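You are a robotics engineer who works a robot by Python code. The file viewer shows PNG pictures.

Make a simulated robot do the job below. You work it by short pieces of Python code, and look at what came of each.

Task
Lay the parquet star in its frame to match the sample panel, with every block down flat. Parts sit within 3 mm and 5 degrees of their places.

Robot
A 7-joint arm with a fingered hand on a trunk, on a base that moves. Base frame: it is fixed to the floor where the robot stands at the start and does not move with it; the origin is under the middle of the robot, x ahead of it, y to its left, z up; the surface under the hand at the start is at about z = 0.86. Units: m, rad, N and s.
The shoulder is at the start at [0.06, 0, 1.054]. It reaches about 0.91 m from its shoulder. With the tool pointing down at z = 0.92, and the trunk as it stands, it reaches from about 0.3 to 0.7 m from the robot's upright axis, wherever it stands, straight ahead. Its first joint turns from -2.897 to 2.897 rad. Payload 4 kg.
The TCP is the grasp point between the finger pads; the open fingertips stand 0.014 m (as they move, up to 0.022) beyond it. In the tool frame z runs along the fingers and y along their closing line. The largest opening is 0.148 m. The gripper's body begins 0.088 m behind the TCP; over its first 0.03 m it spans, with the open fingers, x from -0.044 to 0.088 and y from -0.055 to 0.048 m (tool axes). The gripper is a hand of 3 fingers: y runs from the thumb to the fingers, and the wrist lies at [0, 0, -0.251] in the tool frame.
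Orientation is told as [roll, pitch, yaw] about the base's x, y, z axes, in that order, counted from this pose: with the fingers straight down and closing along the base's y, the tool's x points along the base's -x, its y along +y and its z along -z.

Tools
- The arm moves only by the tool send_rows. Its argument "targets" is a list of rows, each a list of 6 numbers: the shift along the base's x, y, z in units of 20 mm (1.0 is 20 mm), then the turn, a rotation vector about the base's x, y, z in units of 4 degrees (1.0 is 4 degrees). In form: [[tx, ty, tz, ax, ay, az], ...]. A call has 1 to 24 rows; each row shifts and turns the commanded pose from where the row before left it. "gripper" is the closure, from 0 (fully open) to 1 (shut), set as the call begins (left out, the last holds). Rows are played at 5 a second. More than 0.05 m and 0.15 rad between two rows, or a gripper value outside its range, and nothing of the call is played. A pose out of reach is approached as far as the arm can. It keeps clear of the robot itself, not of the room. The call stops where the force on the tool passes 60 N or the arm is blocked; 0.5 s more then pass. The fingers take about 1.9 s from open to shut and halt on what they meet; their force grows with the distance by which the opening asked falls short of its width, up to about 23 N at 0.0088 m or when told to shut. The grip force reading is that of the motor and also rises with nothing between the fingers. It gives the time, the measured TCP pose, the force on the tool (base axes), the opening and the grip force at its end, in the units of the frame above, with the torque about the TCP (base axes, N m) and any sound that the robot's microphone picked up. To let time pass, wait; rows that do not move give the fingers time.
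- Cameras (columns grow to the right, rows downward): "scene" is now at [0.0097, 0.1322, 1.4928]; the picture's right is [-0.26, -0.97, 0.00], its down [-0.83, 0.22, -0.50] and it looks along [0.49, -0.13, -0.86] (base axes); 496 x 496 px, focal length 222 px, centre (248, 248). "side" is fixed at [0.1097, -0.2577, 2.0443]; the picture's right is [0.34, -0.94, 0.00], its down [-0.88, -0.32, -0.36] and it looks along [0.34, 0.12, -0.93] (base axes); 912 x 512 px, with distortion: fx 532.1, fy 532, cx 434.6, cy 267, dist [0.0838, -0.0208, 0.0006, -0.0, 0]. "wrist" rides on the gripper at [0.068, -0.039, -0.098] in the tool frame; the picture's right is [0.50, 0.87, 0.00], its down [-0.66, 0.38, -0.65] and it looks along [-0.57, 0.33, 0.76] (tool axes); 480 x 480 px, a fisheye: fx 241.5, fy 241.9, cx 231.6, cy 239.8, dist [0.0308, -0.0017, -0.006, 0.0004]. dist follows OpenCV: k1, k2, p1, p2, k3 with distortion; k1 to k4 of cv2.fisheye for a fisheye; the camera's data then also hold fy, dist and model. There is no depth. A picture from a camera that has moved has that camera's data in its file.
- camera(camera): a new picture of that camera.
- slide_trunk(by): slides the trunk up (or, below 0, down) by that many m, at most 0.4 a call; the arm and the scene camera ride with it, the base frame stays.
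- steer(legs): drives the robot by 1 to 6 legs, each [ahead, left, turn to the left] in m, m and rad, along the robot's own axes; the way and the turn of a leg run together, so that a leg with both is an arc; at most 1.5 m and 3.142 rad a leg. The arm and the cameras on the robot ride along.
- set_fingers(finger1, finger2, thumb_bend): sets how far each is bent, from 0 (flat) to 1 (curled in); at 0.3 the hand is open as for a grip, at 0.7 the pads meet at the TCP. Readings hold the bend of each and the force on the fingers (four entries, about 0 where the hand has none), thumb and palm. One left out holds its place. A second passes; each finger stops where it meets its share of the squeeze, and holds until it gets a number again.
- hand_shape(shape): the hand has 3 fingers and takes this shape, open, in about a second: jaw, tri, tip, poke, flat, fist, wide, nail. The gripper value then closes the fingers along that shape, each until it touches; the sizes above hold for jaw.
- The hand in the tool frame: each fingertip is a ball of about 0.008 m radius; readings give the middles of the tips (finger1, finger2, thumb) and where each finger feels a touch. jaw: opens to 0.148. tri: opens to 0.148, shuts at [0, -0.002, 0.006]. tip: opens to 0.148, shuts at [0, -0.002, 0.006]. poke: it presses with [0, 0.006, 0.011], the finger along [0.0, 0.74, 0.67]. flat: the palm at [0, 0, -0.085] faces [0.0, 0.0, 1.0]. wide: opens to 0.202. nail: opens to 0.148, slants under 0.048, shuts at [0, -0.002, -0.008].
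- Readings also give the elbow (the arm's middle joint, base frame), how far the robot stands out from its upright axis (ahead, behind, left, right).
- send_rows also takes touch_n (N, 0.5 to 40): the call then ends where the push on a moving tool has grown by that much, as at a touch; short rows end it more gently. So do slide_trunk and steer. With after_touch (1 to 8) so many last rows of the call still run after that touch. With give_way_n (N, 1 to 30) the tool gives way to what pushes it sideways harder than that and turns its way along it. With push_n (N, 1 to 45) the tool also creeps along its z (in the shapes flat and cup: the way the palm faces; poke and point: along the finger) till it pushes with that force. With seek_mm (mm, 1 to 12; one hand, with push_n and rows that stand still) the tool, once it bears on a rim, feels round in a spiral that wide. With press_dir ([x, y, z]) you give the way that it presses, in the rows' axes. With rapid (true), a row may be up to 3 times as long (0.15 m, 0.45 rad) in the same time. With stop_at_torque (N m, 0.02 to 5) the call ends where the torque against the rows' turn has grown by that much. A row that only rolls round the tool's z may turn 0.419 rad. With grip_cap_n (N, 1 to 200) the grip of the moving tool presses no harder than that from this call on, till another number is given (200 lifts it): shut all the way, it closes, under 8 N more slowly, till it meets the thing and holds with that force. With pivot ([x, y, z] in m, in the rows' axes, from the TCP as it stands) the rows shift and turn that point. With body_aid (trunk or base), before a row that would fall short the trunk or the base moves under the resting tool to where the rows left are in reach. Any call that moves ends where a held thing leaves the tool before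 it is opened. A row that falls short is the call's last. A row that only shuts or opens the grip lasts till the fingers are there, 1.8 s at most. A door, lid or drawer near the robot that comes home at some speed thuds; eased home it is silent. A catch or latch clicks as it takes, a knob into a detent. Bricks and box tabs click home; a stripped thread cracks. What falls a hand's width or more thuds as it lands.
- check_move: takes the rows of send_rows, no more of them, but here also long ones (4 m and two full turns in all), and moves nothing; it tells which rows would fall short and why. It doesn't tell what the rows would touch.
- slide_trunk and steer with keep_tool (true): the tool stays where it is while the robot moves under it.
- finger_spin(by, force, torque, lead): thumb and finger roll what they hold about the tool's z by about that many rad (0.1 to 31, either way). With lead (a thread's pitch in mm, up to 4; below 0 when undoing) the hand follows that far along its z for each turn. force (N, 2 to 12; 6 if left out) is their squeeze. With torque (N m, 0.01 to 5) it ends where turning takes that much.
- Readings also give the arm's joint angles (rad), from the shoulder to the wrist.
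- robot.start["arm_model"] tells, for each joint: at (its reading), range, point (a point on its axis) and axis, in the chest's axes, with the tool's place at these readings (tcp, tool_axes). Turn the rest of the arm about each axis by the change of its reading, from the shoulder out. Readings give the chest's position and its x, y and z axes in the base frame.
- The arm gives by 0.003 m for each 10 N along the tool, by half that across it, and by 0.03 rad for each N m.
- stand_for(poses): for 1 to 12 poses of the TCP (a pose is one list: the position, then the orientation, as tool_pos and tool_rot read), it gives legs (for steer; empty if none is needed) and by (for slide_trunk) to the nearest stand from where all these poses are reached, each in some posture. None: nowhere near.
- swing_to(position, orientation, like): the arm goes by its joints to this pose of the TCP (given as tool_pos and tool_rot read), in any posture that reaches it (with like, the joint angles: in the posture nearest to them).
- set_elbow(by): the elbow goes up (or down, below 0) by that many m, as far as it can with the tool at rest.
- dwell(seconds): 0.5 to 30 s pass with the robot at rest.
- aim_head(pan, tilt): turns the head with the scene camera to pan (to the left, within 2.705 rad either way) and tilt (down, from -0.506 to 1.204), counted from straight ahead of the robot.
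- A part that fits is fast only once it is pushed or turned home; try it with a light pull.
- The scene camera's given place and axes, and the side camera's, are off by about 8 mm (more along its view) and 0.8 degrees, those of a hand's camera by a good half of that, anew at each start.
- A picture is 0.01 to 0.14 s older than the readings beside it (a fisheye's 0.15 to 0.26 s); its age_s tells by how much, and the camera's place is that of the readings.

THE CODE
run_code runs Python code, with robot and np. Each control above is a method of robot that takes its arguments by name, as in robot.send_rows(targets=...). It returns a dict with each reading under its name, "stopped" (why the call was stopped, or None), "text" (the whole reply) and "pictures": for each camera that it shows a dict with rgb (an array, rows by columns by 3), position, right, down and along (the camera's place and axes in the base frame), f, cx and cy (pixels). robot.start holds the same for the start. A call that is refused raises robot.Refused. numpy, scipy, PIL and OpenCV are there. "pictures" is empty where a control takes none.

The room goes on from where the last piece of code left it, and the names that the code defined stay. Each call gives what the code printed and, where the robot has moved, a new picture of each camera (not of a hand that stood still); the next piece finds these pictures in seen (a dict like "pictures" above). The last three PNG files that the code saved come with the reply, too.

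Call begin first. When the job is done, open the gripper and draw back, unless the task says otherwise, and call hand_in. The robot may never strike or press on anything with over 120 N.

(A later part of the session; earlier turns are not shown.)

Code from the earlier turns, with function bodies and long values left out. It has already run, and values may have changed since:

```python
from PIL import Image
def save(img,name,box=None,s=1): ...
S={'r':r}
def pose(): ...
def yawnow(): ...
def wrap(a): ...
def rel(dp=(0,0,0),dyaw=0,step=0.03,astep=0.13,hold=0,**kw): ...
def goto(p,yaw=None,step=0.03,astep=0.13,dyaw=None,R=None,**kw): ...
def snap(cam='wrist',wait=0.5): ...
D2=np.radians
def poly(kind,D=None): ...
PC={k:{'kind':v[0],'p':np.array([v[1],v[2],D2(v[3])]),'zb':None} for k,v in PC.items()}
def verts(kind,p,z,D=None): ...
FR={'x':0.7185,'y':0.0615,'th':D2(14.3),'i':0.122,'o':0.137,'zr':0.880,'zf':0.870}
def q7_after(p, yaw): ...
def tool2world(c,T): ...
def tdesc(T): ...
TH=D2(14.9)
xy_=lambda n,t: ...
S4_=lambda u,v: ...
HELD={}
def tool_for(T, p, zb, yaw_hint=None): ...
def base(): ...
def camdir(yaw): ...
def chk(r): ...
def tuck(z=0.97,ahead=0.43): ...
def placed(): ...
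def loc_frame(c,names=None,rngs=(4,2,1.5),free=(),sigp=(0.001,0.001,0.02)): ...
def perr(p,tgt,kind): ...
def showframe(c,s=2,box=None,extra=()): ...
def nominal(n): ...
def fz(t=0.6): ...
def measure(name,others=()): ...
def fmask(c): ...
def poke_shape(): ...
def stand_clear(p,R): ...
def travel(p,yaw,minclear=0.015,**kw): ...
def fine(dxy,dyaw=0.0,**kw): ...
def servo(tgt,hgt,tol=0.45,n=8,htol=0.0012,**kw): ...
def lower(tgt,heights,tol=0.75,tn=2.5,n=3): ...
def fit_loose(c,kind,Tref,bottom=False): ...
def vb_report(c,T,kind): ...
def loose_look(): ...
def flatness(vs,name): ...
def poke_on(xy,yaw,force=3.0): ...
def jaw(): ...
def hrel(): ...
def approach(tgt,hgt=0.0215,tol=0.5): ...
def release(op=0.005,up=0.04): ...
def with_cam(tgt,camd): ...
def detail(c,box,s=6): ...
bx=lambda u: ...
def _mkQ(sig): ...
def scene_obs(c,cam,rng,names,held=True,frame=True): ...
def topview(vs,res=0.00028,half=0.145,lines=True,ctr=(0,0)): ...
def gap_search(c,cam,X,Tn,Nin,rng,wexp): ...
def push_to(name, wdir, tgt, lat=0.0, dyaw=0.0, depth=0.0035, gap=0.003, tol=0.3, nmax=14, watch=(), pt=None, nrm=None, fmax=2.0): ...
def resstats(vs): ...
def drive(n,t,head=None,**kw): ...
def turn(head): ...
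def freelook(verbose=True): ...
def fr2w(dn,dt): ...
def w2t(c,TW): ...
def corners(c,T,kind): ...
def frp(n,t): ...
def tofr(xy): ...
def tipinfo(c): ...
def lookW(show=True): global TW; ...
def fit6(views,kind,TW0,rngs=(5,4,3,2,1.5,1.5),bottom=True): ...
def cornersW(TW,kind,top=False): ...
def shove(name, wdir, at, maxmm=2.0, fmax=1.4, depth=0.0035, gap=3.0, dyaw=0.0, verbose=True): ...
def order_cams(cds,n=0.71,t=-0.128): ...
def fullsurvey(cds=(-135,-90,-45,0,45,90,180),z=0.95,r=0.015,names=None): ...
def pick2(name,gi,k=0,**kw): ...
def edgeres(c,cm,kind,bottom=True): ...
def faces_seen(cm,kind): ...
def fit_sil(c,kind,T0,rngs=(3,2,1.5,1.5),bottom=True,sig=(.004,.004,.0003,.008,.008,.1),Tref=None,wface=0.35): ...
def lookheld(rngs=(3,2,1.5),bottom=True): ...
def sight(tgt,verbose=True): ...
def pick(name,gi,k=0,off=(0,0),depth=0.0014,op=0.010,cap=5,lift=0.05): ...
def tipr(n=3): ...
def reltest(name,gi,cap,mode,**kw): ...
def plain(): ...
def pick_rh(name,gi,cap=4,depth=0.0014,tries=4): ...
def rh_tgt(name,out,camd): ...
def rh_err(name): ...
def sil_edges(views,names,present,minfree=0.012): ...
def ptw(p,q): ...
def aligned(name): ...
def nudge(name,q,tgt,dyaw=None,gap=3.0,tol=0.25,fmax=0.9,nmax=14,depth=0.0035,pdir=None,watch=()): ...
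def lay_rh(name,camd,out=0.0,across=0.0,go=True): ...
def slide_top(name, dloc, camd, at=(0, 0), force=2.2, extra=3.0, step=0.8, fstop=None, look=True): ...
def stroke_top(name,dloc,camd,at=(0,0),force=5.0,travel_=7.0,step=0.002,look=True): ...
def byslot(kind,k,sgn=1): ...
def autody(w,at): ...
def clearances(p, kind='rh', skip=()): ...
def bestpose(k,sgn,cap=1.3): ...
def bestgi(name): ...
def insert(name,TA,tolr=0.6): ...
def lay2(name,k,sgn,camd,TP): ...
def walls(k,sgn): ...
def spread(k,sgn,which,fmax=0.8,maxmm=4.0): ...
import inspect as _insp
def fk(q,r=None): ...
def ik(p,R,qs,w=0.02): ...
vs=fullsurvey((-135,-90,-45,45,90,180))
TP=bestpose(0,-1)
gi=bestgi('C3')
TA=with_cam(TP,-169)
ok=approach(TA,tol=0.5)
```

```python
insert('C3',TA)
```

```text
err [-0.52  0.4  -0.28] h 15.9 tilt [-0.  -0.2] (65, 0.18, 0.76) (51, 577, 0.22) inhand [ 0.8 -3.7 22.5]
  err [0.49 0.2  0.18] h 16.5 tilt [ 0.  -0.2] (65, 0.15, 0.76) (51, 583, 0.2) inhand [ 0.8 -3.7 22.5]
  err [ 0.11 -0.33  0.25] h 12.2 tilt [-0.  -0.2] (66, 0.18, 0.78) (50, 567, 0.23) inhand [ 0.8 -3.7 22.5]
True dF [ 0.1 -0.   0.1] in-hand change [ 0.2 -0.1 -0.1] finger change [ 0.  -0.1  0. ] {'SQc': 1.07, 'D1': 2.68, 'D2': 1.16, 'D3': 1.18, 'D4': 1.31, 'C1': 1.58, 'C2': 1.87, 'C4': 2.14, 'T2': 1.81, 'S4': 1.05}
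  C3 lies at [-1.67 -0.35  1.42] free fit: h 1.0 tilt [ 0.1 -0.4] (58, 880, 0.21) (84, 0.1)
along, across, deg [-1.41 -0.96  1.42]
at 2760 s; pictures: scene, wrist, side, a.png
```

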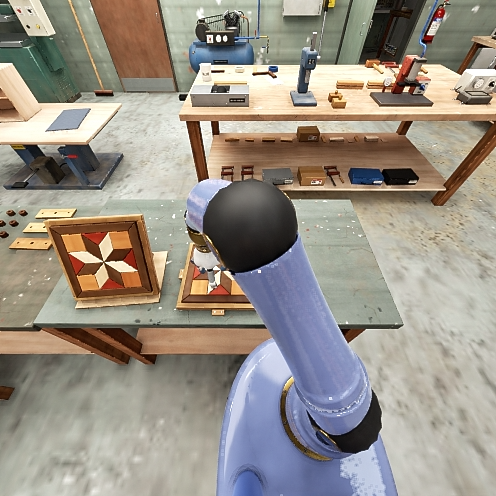

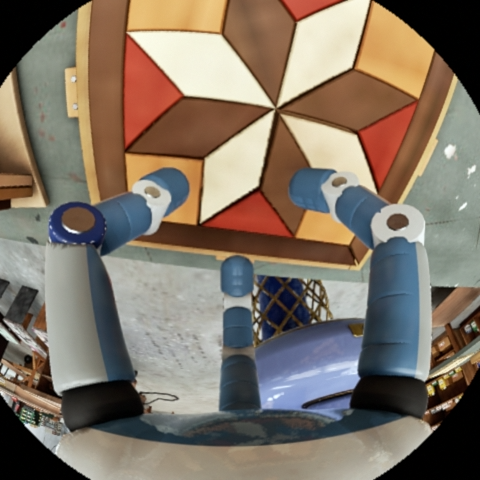

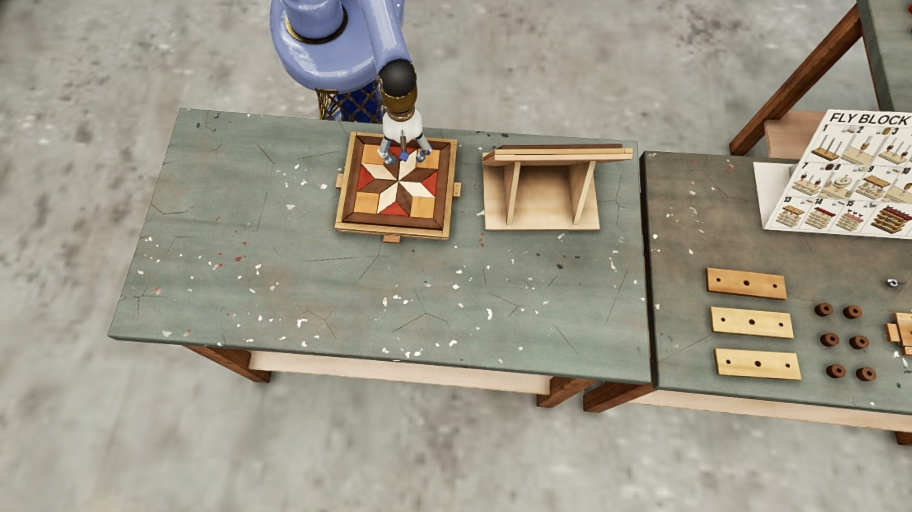

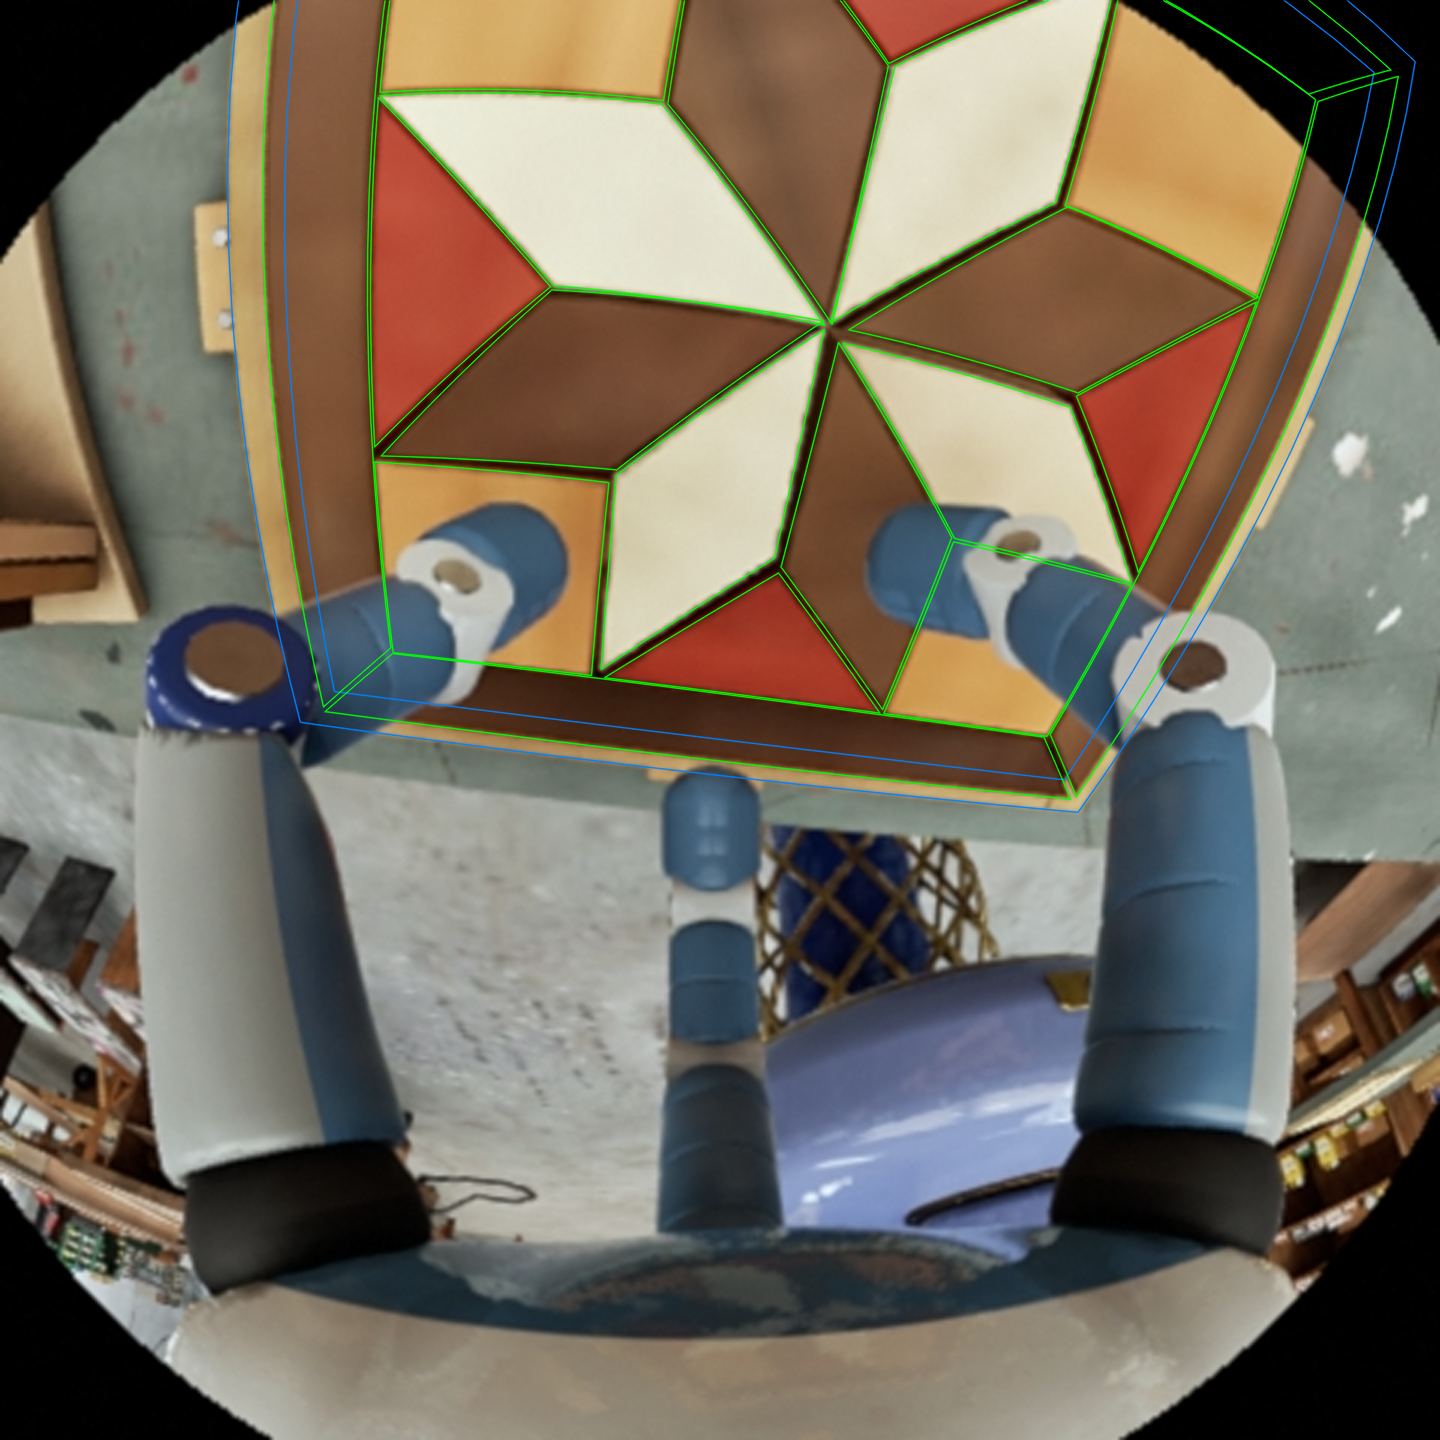

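```python
jaw(); vs=fullsurvey((-135,-90,-45,0,45,90,135,180))
print(len(placed()))
for n in placed():
    e=perr(PC[n]['p'],nominal(n),PC[n]['kind']); print(n,e.round(2),'dist %.2f'%np.linalg.norm(e[:2]),end=' | '); print(flatness(vs,n))
save(topview(vs,0.00028,0.145),'a.png',None,1); save(topview(vs,0.00028,0.145,lines=False),'b.png',None,1)
```

```text
med 0.231 9160 SQa[-0.8  0.4  0. ] SQb[0.7 0.8 0.1] SQc[ 0.8 -0.8  0.2] SQd[-0.7 -0.8  0.1] D1[-1.7  1.5  0.2] D2[-1.4 -1.1  2.4] D3[-1.7 -1.8  1. ] D4[0.9 1.7 0.5] C1[-1.1 -1.   0.4] C2[-1.3 -0.8 -0.8] C3[-1.4 -0.2  1.4] C4[ 0.8  1.2 -0.2] T1[-1.3 -0.8  0.1] T2[0.7 1.1 0.1] T3[-0.8 -1.4 -0. ] T4[-1.6  0.8 -0. ] S1[-0.5 -1.   0.1] S2[-0.6  0.3  0. ] S3[-0.8 -0.5  0.1] S4[ 0.5 -0.4  0. ]
20
SQa [-0.78  0.42  0.01] dist 0.89 | (array([-0.4, -0.2,  0.4,  0.3]), 424)
SQb [0.67 0.76 0.06] dist 1.02 | (array([-0.3,  0.1,  0.4,  0. ]), 434)
SQc [ 0.77 -0.77  0.21] dist 1.08 | (array([ 0.3,  0.1, -0.4, -0.2]), 417)
SQd [-0.74 -0.77  0.11] dist 1.07 | (array([ 0.2,  0.1, -0. ,  0.1]), 430)
D1 [-1.72  1.48  0.17] dist 2.27 | (array([-0.2,  0.9,  1. , -0.1]), 463)
D2 [-1.39 -1.08  2.45] dist 1.76 | (array([-0.1,  0.4,  0.8,  0.3]), 453)
D3 [-1.75 -1.77  0.98] dist 2.49 | (array([1.2, 2.1, 1.2, 0.3]), 445)
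D4 [0.87 1.71 0.51] dist 1.92 | (array([ 1.4,  2.2,  0.5, -0.3]), 459)
C1 [-1.14 -0.98  0.39] dist 1.50 | (array([-0.4, -0.5, -0.4, -0.3]), 448)
C2 [-1.3  -0.75 -0.81] dist 1.50 | (array([-0.4, -0.6, -0.4, -0.2]), 461)
C3 [-1.44 -0.23  1.43] dist 1.46 | (array([-0.5, -0.4, -0.5, -0.6]), 456)
C4 [ 0.78  1.16 -0.24] dist 1.40 | (array([-0.1, -0.7, -0.5,  0.1]), 449)
T1 [-1.26 -0.79  0.1 ] dist 1.48 | (array([ 0.1,  0.2, -0.1]), 362)
T2 [0.7  1.11 0.1 ] dist 1.32 | (array([ 0.1,  0.2, -0.4]), 349)
T3 [-0.82 -1.4  -0.03] dist 1.62 | (array([ 0. , -0.1, -0. ]), 362)
T4 [-1.62  0.8  -0.01] dist 1.80 | (array([ 0.8,  0.3, -0.5]), 365)
S1 [-0.52 -0.96  0.14] dist 1.09 | (array([-1. , -0.8,  0.1,  0. ]), 451)
S2 [-0.6   0.33  0.04] dist 0.68 | (array([-1.1, -0.9, -0.1, -0.3]), 451)
S3 [-0.79 -0.47  0.13] dist 0.91 | (array([-1.3, -0.4,  0.4, -0.3]), 406)
S4 [ 0.46 -0.44  0.01] dist 0.64 | (array([-1. , -0.9,  0.3,  0.3]), 424)
at 2775 s; pictures: scene, wrist, side, a.png, b.png
```

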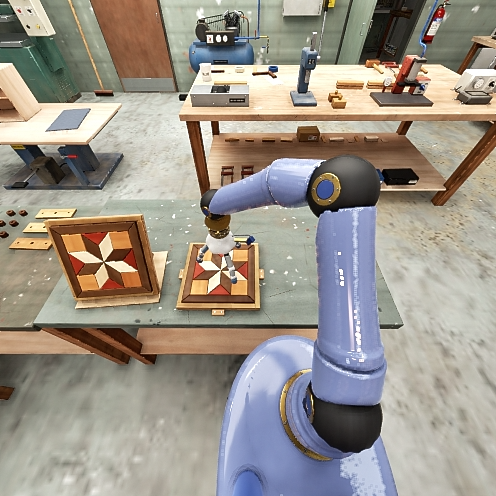

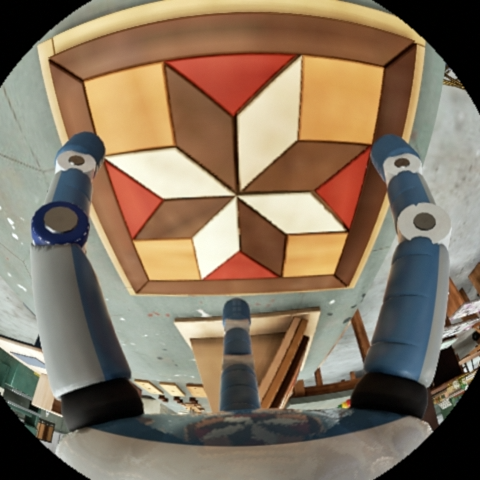

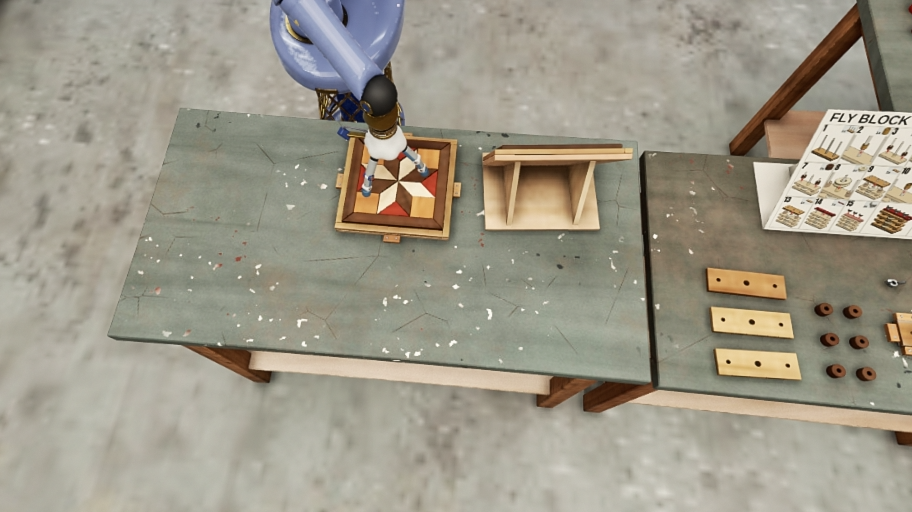

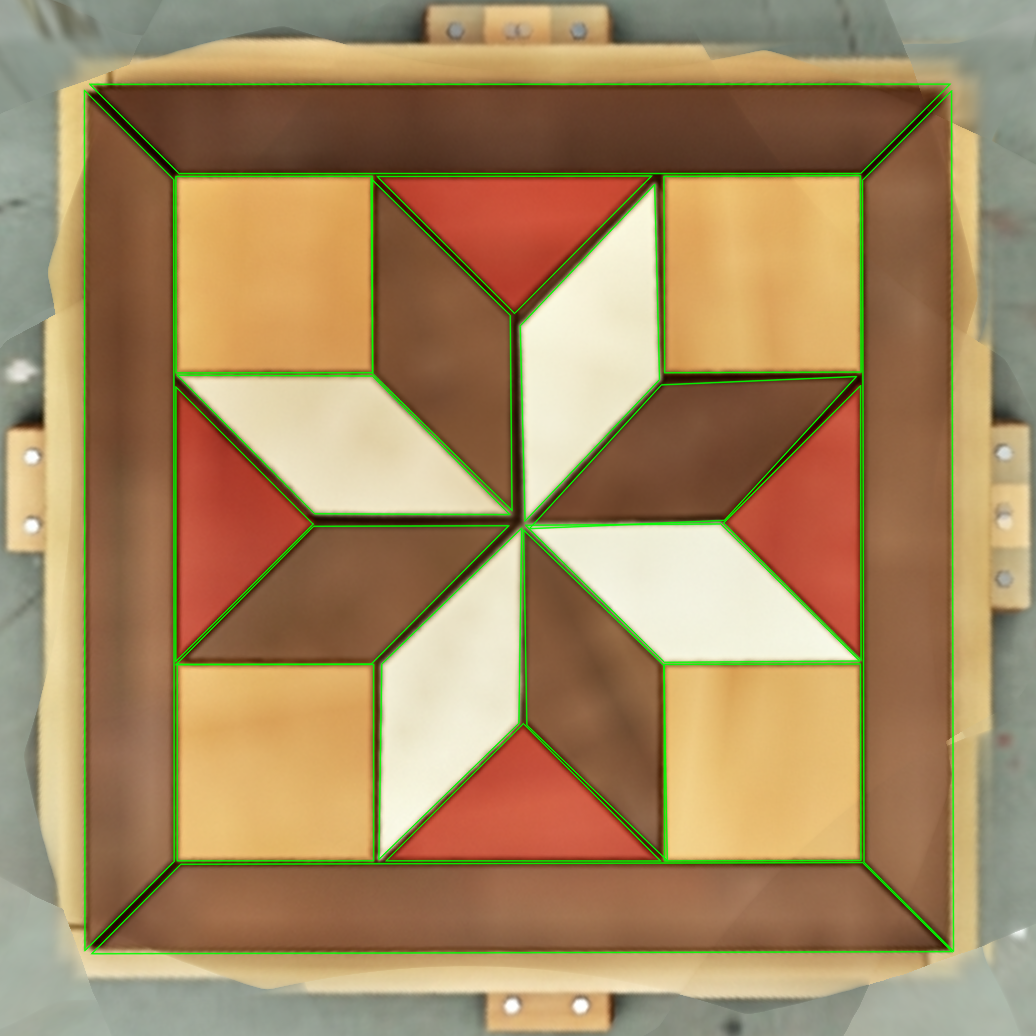

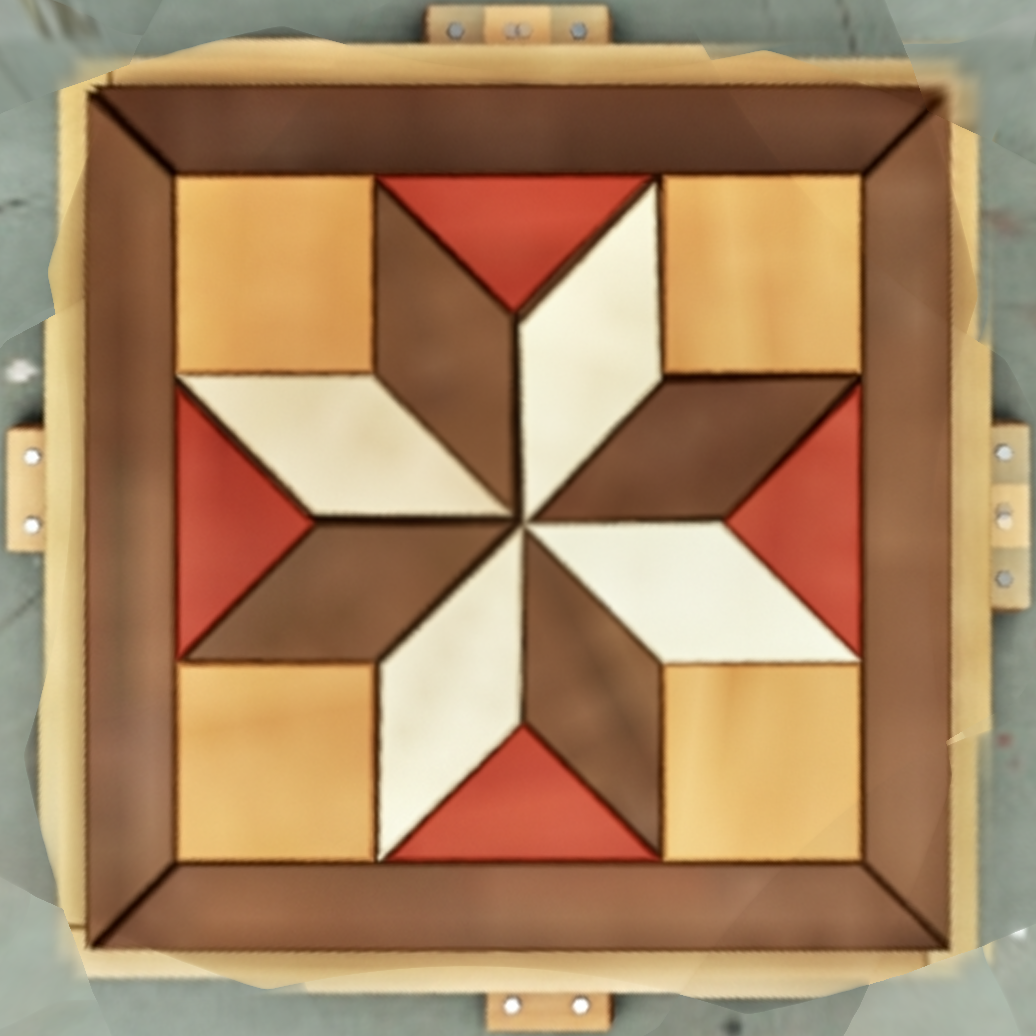

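```python
from scipy.optimize import minimize
for n in ['D1','D2','D3','D4']:
    print(n,'fit clearances',clearances(PC[n]['p'],skip=(n,)))
    t_=nominal(n); res=[]
    for dx in np.arange(-4,4.01,0.25):
        for dy_ in np.arange(-4,4.01,0.25):
            if np.hypot(dx,dy_)<1.0: continue
            pass
    Pn=lambda x:np.r_[t_[:2]+fr2w(x[0],x[1])/1000,t_[2]+D2(x[2])]
    cons={'type':'ineq','fun':lambda x:np.array([min(clearances(Pn(x),skip=(n,)).values())+0.25])}
    rs=np.random.RandomState(0); pts=[]
    for i in range(2500):
        x=rs.uniform(-3.5,3.5,3)
        if min(clearances(Pn(x),skip=(n,)).values())>-0.25: pts.append(x)
    pts=np.array(pts); print('   feasible',len(pts),'max dist %.2f'%np.linalg.norm(pts[:,:2],axis=1).max(),'max deg %.1f'%np.abs(pts[:,2]).max(),'mean',pts.mean(0).round(2))
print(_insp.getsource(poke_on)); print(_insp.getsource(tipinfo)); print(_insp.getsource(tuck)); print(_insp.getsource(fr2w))
```

```text
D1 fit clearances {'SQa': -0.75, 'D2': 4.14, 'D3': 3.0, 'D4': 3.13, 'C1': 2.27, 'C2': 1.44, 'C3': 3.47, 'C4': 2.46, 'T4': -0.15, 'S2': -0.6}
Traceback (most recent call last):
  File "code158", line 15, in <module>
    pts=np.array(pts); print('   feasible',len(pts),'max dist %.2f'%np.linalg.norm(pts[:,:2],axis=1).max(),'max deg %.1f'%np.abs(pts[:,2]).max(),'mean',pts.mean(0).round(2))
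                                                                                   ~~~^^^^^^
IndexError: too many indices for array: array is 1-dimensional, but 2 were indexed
at 2775 s; pictures: none, as the robot has not moved
```

```python
print(fr2w(1,0))
def nb_clear(P_,n,nbs):
    def infl(P):
        E=np.roll(P,-1,0)-P; N=np.c_[E[:,1],-E[:,0]]; N/=np.linalg.norm(N,axis=1)[:,None]; Np=np.roll(N,1,0)
        return P+0.00033*(N+Np)/(1+(N*Np).sum(1))[:,None],N
    A,Na=infl(verts('rh',P_,0)[:,:2]); o=[]
    for m in nbs:
        B,Nb=infl(verts(PC[m]['kind'],PC[m]['p'],0)[:,:2])
        o.append(max(max(((B-A[i])@Na[i]).min() for i in range(len(A))),max(((A-B[i])@Nb[i]).min() for i in range(len(B)))))
    return min(o)*1000
for n in ['D1','D2','D3','D4']:
    cl=clearances(PC[n]['p'],skip=(n,)); print(n,'fit clearances',cl)
    t_=nominal(n); nbs=[m for m in cl if not m.startswith('D')]
    Pn=lambda x:np.r_[t_[:2]+fr2w(x[0],x[1]),t_[2]+D2(x[2])]
    rs=np.random.RandomState(0); pts=[x for x in rs.uniform(-3.5,3.5,(3000,3)) if nb_clear(Pn(x),n,nbs)>-0.3]
    pts=np.array(pts); print('   feasible',len(pts),'max dist %.2f'%np.linalg.norm(pts[:,:2],axis=1).max(),'max deg %.1f'%np.abs(pts[:,2]).max(),'mean',pts.mean(0).round(2))
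```

```text
[0.00096689 0.00025519]
D1 fit clearances {'SQa': -0.75, 'D2': 4.14, 'D3': 3.0, 'D4': 3.13, 'C1': 2.27, 'C2': 1.44, 'C3': 3.47, 'C4': 2.46, 'T4': -0.15, 'S2': -0.6}
   feasible 62 max dist 2.22 max deg 1.5 mean [-0.3  -1.06  0.05]
D2 fit clearances {'SQc': 0.57, 'D1': 4.14, 'D3': 0.25, 'C1': -1.65, 'C2': 1.06, 'C3': 0.73, 'T1': -0.3, 'S3': 0.7}
   feasible 14 max dist 1.95 max deg 1.9 mean [-0.75 -1.02  1.05]
D3 fit clearances {'SQd': -1.43, 'D1': 3.0, 'D2': 0.25, 'D4': 2.52, 'C1': 0.1, 'C2': -0.16, 'C3': 0.95, 'C4': 3.16, 'T3': -0.26, 'S1': -0.46}
   feasible 1 max dist 1.40 max deg 0.1 mean [-0.9  -1.07  0.11]
D4 fit clearances {'SQb': -1.02, 'D1': 3.13, 'D3': 2.52, 'C1': 3.03, 'C2': 4.29, 'C3': 2.09, 'C4': -0.13, 'T2': 0.57, 'S4': 0.28}
   feasible 37 max dist 1.34 max deg 2.0 mean [-0.11  0.16  0.48]
at 2775 s; pictures: none, as the robot has not moved
```

```python
yw=wrap(D2(135)+TH-np.arctan2(-0.041,-0.0623))
def touch_h(name,loc=(0,0)):
    xy=ptw(nominal(name),np.array(loc)/1000)
    f0=poke_on(xy,yw,3.0); f=fz()[2]-f0[2]; c=snap(wait=0); loc_frame(c); ti=tipinfo(c)
    z=S['r']['tool_pos'][2]-S['r']['fingertips'][2][2]
    print(name,loc,'tip (n,t,h)',ti,'arm tip z %.1f'%((z-FR['zf'])*1000),'N %.1f'%f)
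    rel([0,0,0.004],step=0.002); rel([0,0,0.035],step=0.01)
print(poly('rh').round(4) if callable(poly) else '')
for nm_,loc in (('C1',(0,0)),('D3',(0,0)),('D3',(0,12)),('D3',(0,-12)),('C2',(0,0))): touch_h(nm_,loc)
```

```text
[[ 0.0505  0.    ]
 [ 0.      0.0209]
 [-0.0505  0.    ]
 [ 0.     -0.0209]]
STOPPED: stopped in row 7: the force on the tool changed by as much as was asked; the commanded pose now lies on the row's line, as far along as the tool got
  pressing 3.3 N 4.9 z 0.9082 [-0.0003, 0.0001, 0.0063]
C1 (0, 0) tip (n,t,h) [-19.8 -48.1  27.6] arm tip z 28.8 N 4.2
STOPPED: stopped in row 7: the force on the tool changed by as much as was asked; the commanded pose now lies on the row's line, as far along as the tool got
  pressing 2.9 N 2.6 z 0.9063 [-0.0003, 0.0003, 0.0061]
D3 (0, 0) tip (n,t,h) [-48.5 -20.   27.8] arm tip z 27.2 N 2.8
STOPPED: stopped in row 7: the force on the tool changed by as much as was asked; the commanded pose now lies on the row's line, as far along as the tool got
  pressing 3.0 N 3.0 z 0.9068 [-0.0003, 0.0003, 0.0061]
D3 (0, 12) tip (n,t,h) [-42.5 -30.5  27.7] arm tip z 28.8 N 3.5
STOPPED: stopped in row 7: the force on the tool changed by as much as was asked; the commanded pose now lies on the row's line, as far along as the tool got
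  pressing 3.1 N 3.2 z 0.9081 [-0.0004, 0.0002, 0.006]
D3 (0, -12) tip (n,t,h) [-52.5  -9.1  27.4] arm tip z 28.8 N 2.7
STOPPED: stopped in row 7: the force on the tool changed by as much as was asked; the commanded pose now lies on the row's line, as far along as the tool got
  pressing 2.7 N 2.9 z 0.908 [0.0003, 0.0001, 0.0059]
C2 (0, 0) tip (n,t,h) [-48.3  19.9  28.2] arm tip z 29.4 N 3.6
at 2837 s; pictures: scene, wrist, side
```

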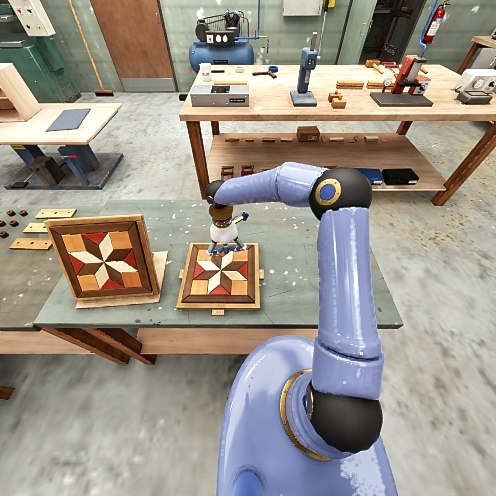

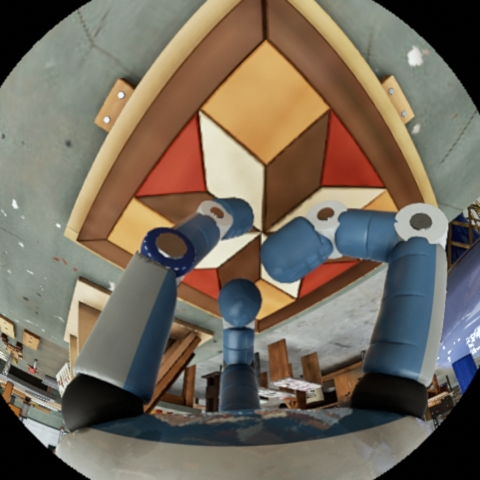

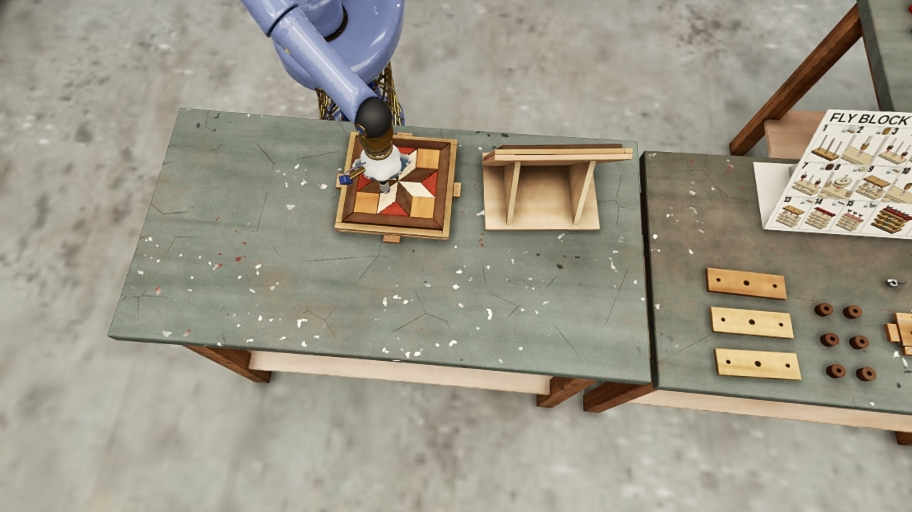

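```python
import io,contextlib
for nm_,loc in (('D1',(0,0)),('C4',(0,0)),('D4',(0,12)),('D4',(0,-12)),('C3',(0,0)),('D2',(0,0))):
    buf=io.StringIO()
    with contextlib.redirect_stdout(buf): touch_h(nm_,loc)
    print(buf.getvalue().strip().split('\n')[-1])
```

```text
D1 (0, 0) tip (n,t,h) [-20.6  47.7  28.3] arm tip z 28.6 N 3.4
C4 (0, 0) tip (n,t,h) [19.2 47.4 27.6] arm tip z 27.4 N 3.0
D4 (0, 12) tip (n,t,h) [43.4 30.2 27.4] arm tip z 27.6 N 3.5
D4 (0, -12) tip (n,t,h) [51.6  9.7 27.9] arm tip z 28.9 N 3.0
C3 (0, 0) tip (n,t,h) [ 47.4 -19.8  27.7] arm tip z 27.8 N 5.9
D2 (0, 0) tip (n,t,h) [ 19.6 -48.5  28.1] arm tip z 28.0 N 2.7
at 2901 s; pictures: scene, wrist, side
```

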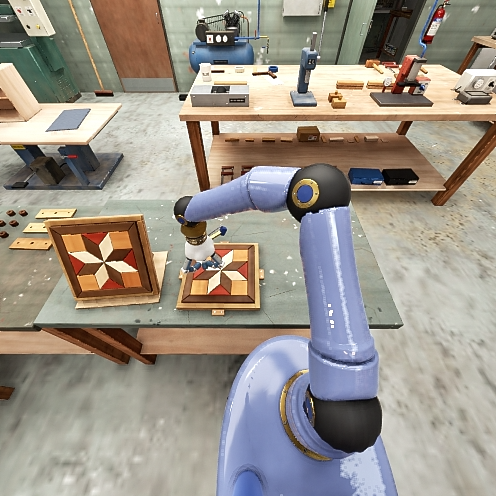

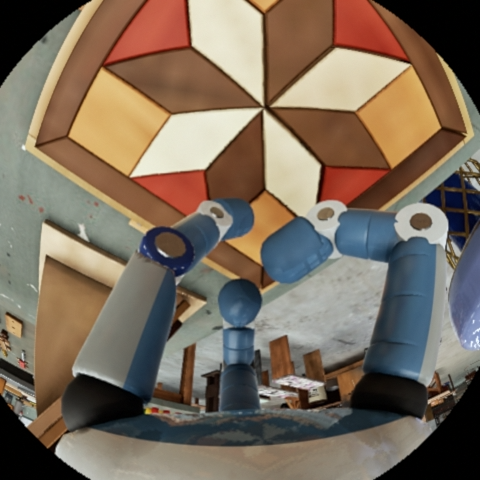

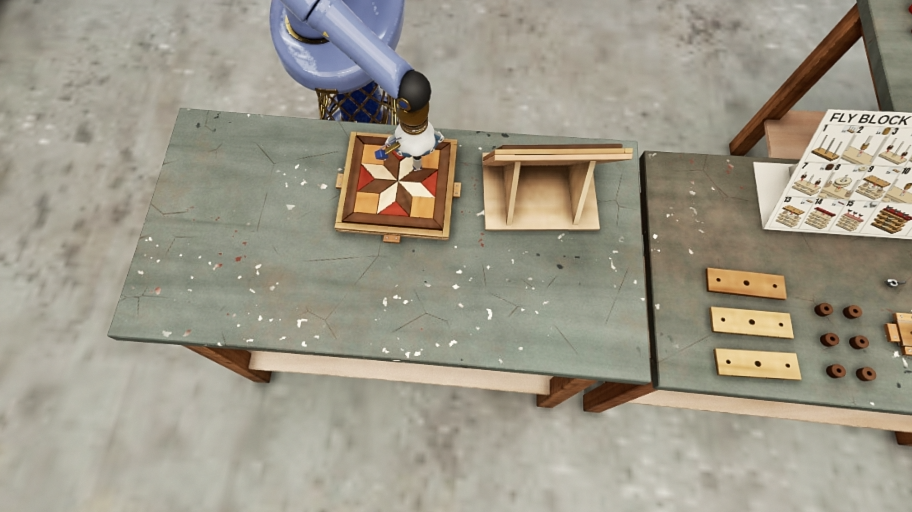

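```python
jaw(); vs=fullsurvey((-135,-90,-45,0,45,90,135,180))
E={n:perr(PC[n]['p'],nominal(n),PC[n]['kind']) for n in placed()}
print({n:(round(float(np.linalg.norm(e[:2])),1),round(float(e[2]),1)) for n,e in E.items()})
print({n:float(np.abs(flatness(vs,n)[0]).max()) for n in placed()})
chk(goto(np.r_[pose()[0][:2],1.02],step=0.02))
b_=base(); chk(travel(np.r_[xy_(0.80,0.22),1.05],yawnow(),gripper=0.0,step=0.025))
print(S['r']['text'])
pic=robot.camera(camera='scene')['pictures']['scene']['rgb']
Image.fromarray(pic[200:330,35:280]).resize((245*5,130*5),Image.LANCZOS).save('b.png')
save(topview(vs,0.00028,0.145,lines=False),'a.png',None,1)
```

```text
med 0.221 8999 SQa[-0.8  0.4  0.2] SQb[0.6 0.9 0.1] SQc[ 0.7 -0.7  0.2] SQd[-0.8 -0.9  0.2] D1[-1.7  1.4  0.5] D2[-1.4 -1.   2.5] D3[-1.6 -1.7  0.9] D4[1.  1.5 0.2] C1[-1.1 -1.   0.4] C2[-1.2 -0.6 -0.6] C3[-1.4 -0.3  1.5] C4[ 0.7  1.1 -0.2] T1[-1.2 -0.8  0.1] T2[0.7 1.3 0.1] T3[-0.8 -1.5  0. ] T4[-1.7  0.8  0.1] S1[-0.5 -1.9 -0.3] S2[-0.6  0.5  0.1] S3[-0.9 -0.4  0.2] S4[ 0.4 -0.6  0. ]
{'SQa': (0.9, 0.2), 'SQb': (1.1, 0.1), 'SQc': (1.1, 0.2), 'SQd': (1.1, 0.2), 'D1': (2.2, 0.5), 'D2': (1.7, 2.5), 'D3': (2.3, 0.9), 'D4': (1.8, 0.2), 'C1': (1.5, 0.4), 'C2': (1.3, -0.6), 'C3': (1.4, 1.5), 'C4': (1.3, -0.2), 'T1': (1.4, 0.1), 'T2': (1.4, 0.1), 'T3': (1.7, 0.0), 'T4': (1.9, 0.1), 'S1': (2.0, -0.3), 'S2': (0.8, 0.1), 'S3': (1.0, 0.2), 'S4': (0.7, 0.0)}
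{'SQa': 0.5, 'SQb': 0.4, 'SQc': 0.3, 'SQd': 0.1, 'D1': 1.1, 'D2': 1.0, 'D3': 2.3, 'D4': 2.0, 'C1': 0.6, 'C2': 0.7, 'C3': 0.6, 'C4': 0.7, 'T1': 0.3, 'T2': 0.3, 'T3': 0.2, 'T4': 0.5, 'S1': 1.2, 'S2': 1.3, 'S3': 1.5, 'S4': 1.0}
clock: 2921.6
tool_pos: [0.7168, 0.4184, 1.0479]
tool_rot: [-0.004, -0.004, 0.461]
force: [0.6, 0.5, 0.2]
moment: [-0.01, -0.02, 0.0]
gripper_width: 0.1479
grip_force: 0.1
shape: jaw
bend: [0.3, 0.3, 0.3]
finger forces: [0.0, 0.0, 0.1, 0.0, 0.0, 0.0]
fingertips: [[0.0715, 0.0412, 0.0061], [-0.0706, 0.0402, 0.0057], [0.0003, -0.0817, 0.0056]]
joint angles: [-0.215, 0.075, -0.539, 2.157, 0.051, 0.923, 1.016]
elbow: [0.9919, 0.3971, 1.4657]
joints allow a turn about the tool's z of: [1.92, -4.014]
trunk travel left (down, up): [-0.569, 0.021]
robot x, y, heading: [1.1145, 0.4151, -2.883]
stands out: [0.47, 0.327, 0.329, 0.303]
chest position: [1.1106, 0.4194, 1.133]
chest axes: [[-0.9668, -0.2557, -0.0001], [0.2557, -0.9668, 0.0], [-0.0001, 0.0, 1.0]]
head pan, tilt: [0.002, 0.901]
stops so far: 1
at 2922 s; pictures: scene, wrist, side, b.png, a.png
```

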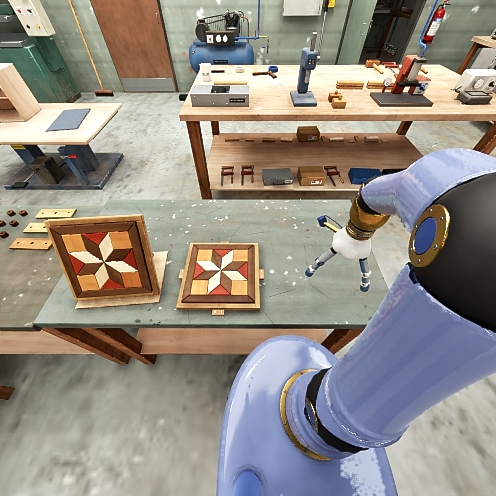

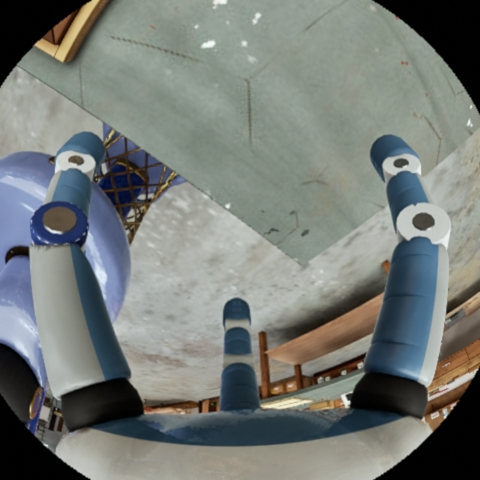

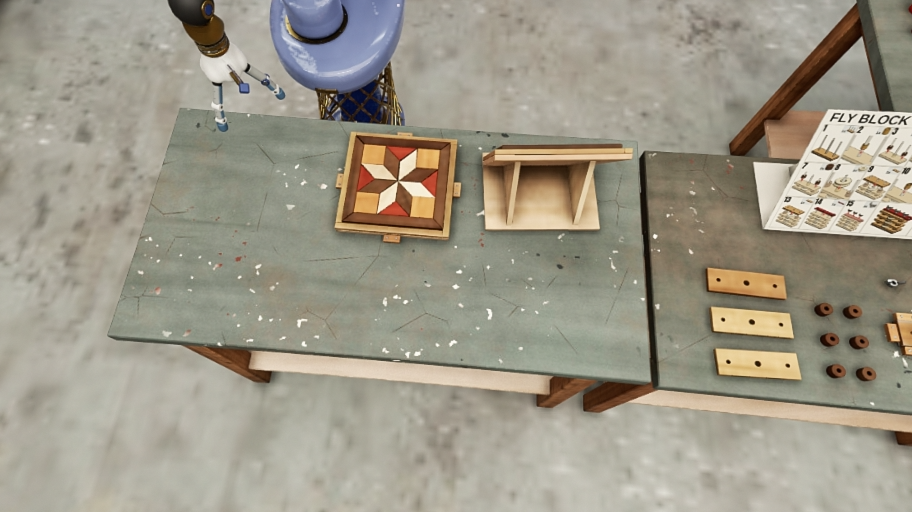

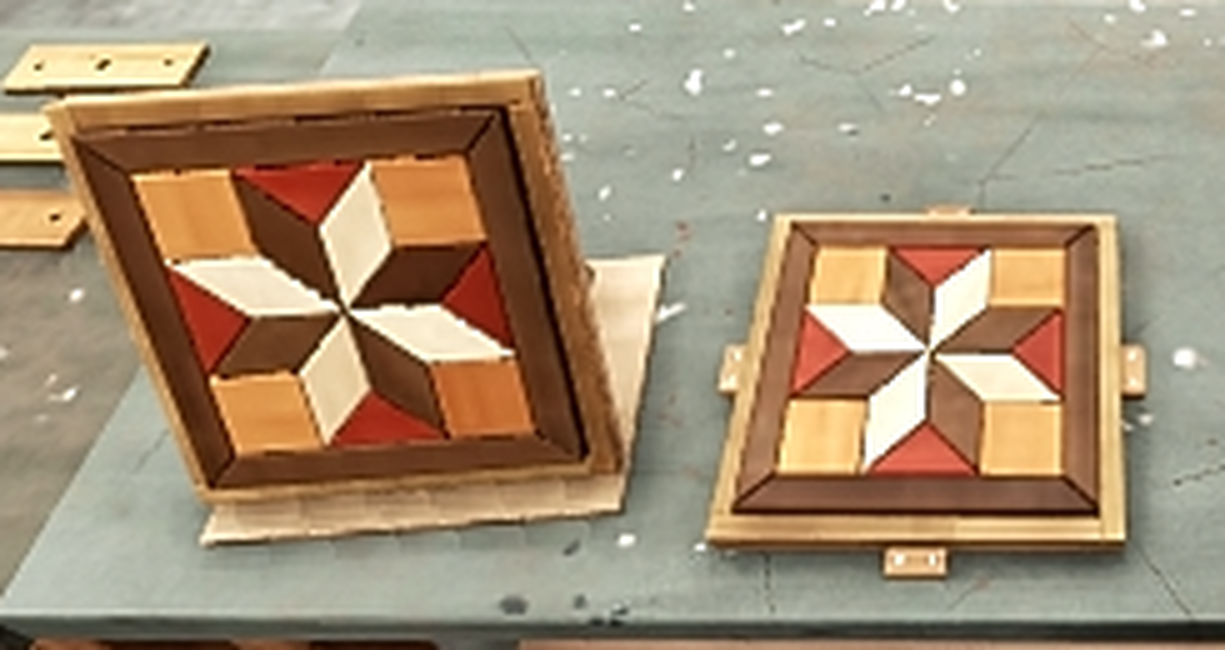

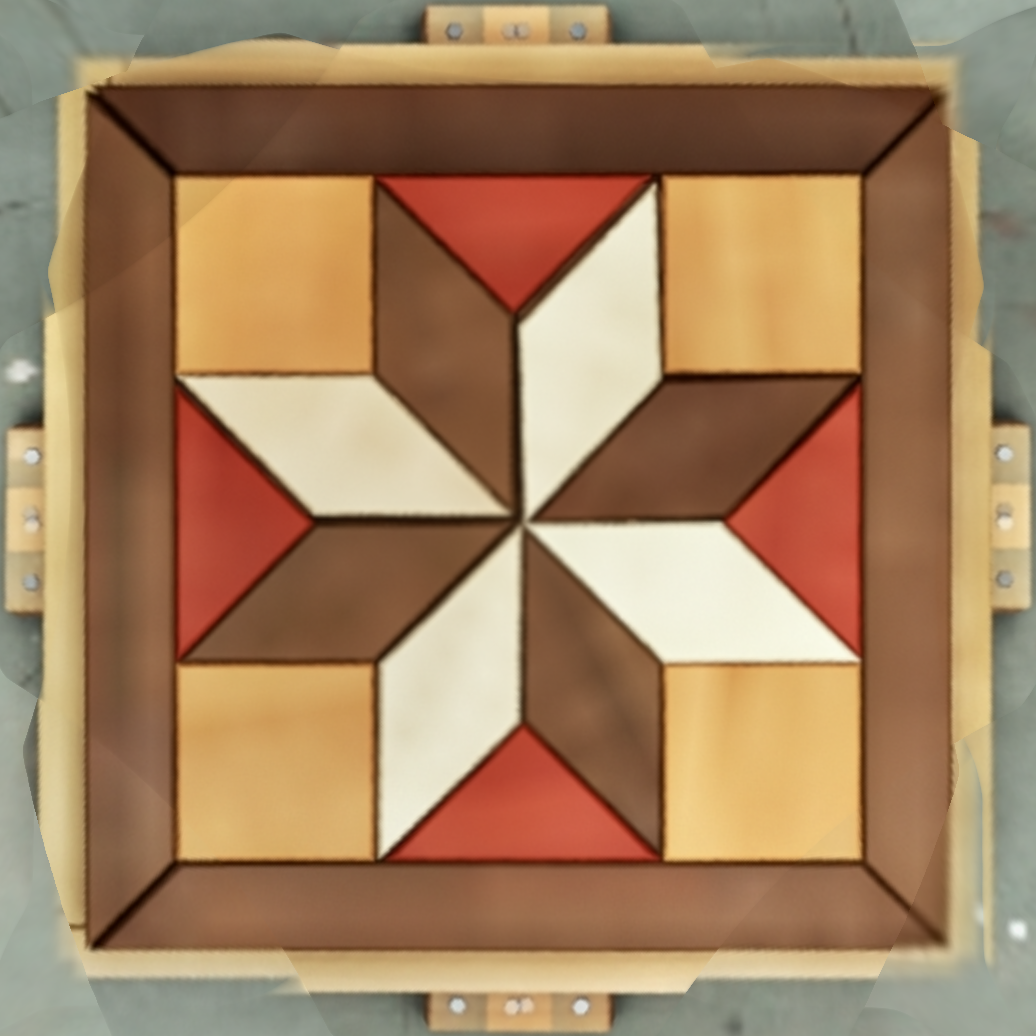

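Request:
hand_in()

```text
Handed in.
```

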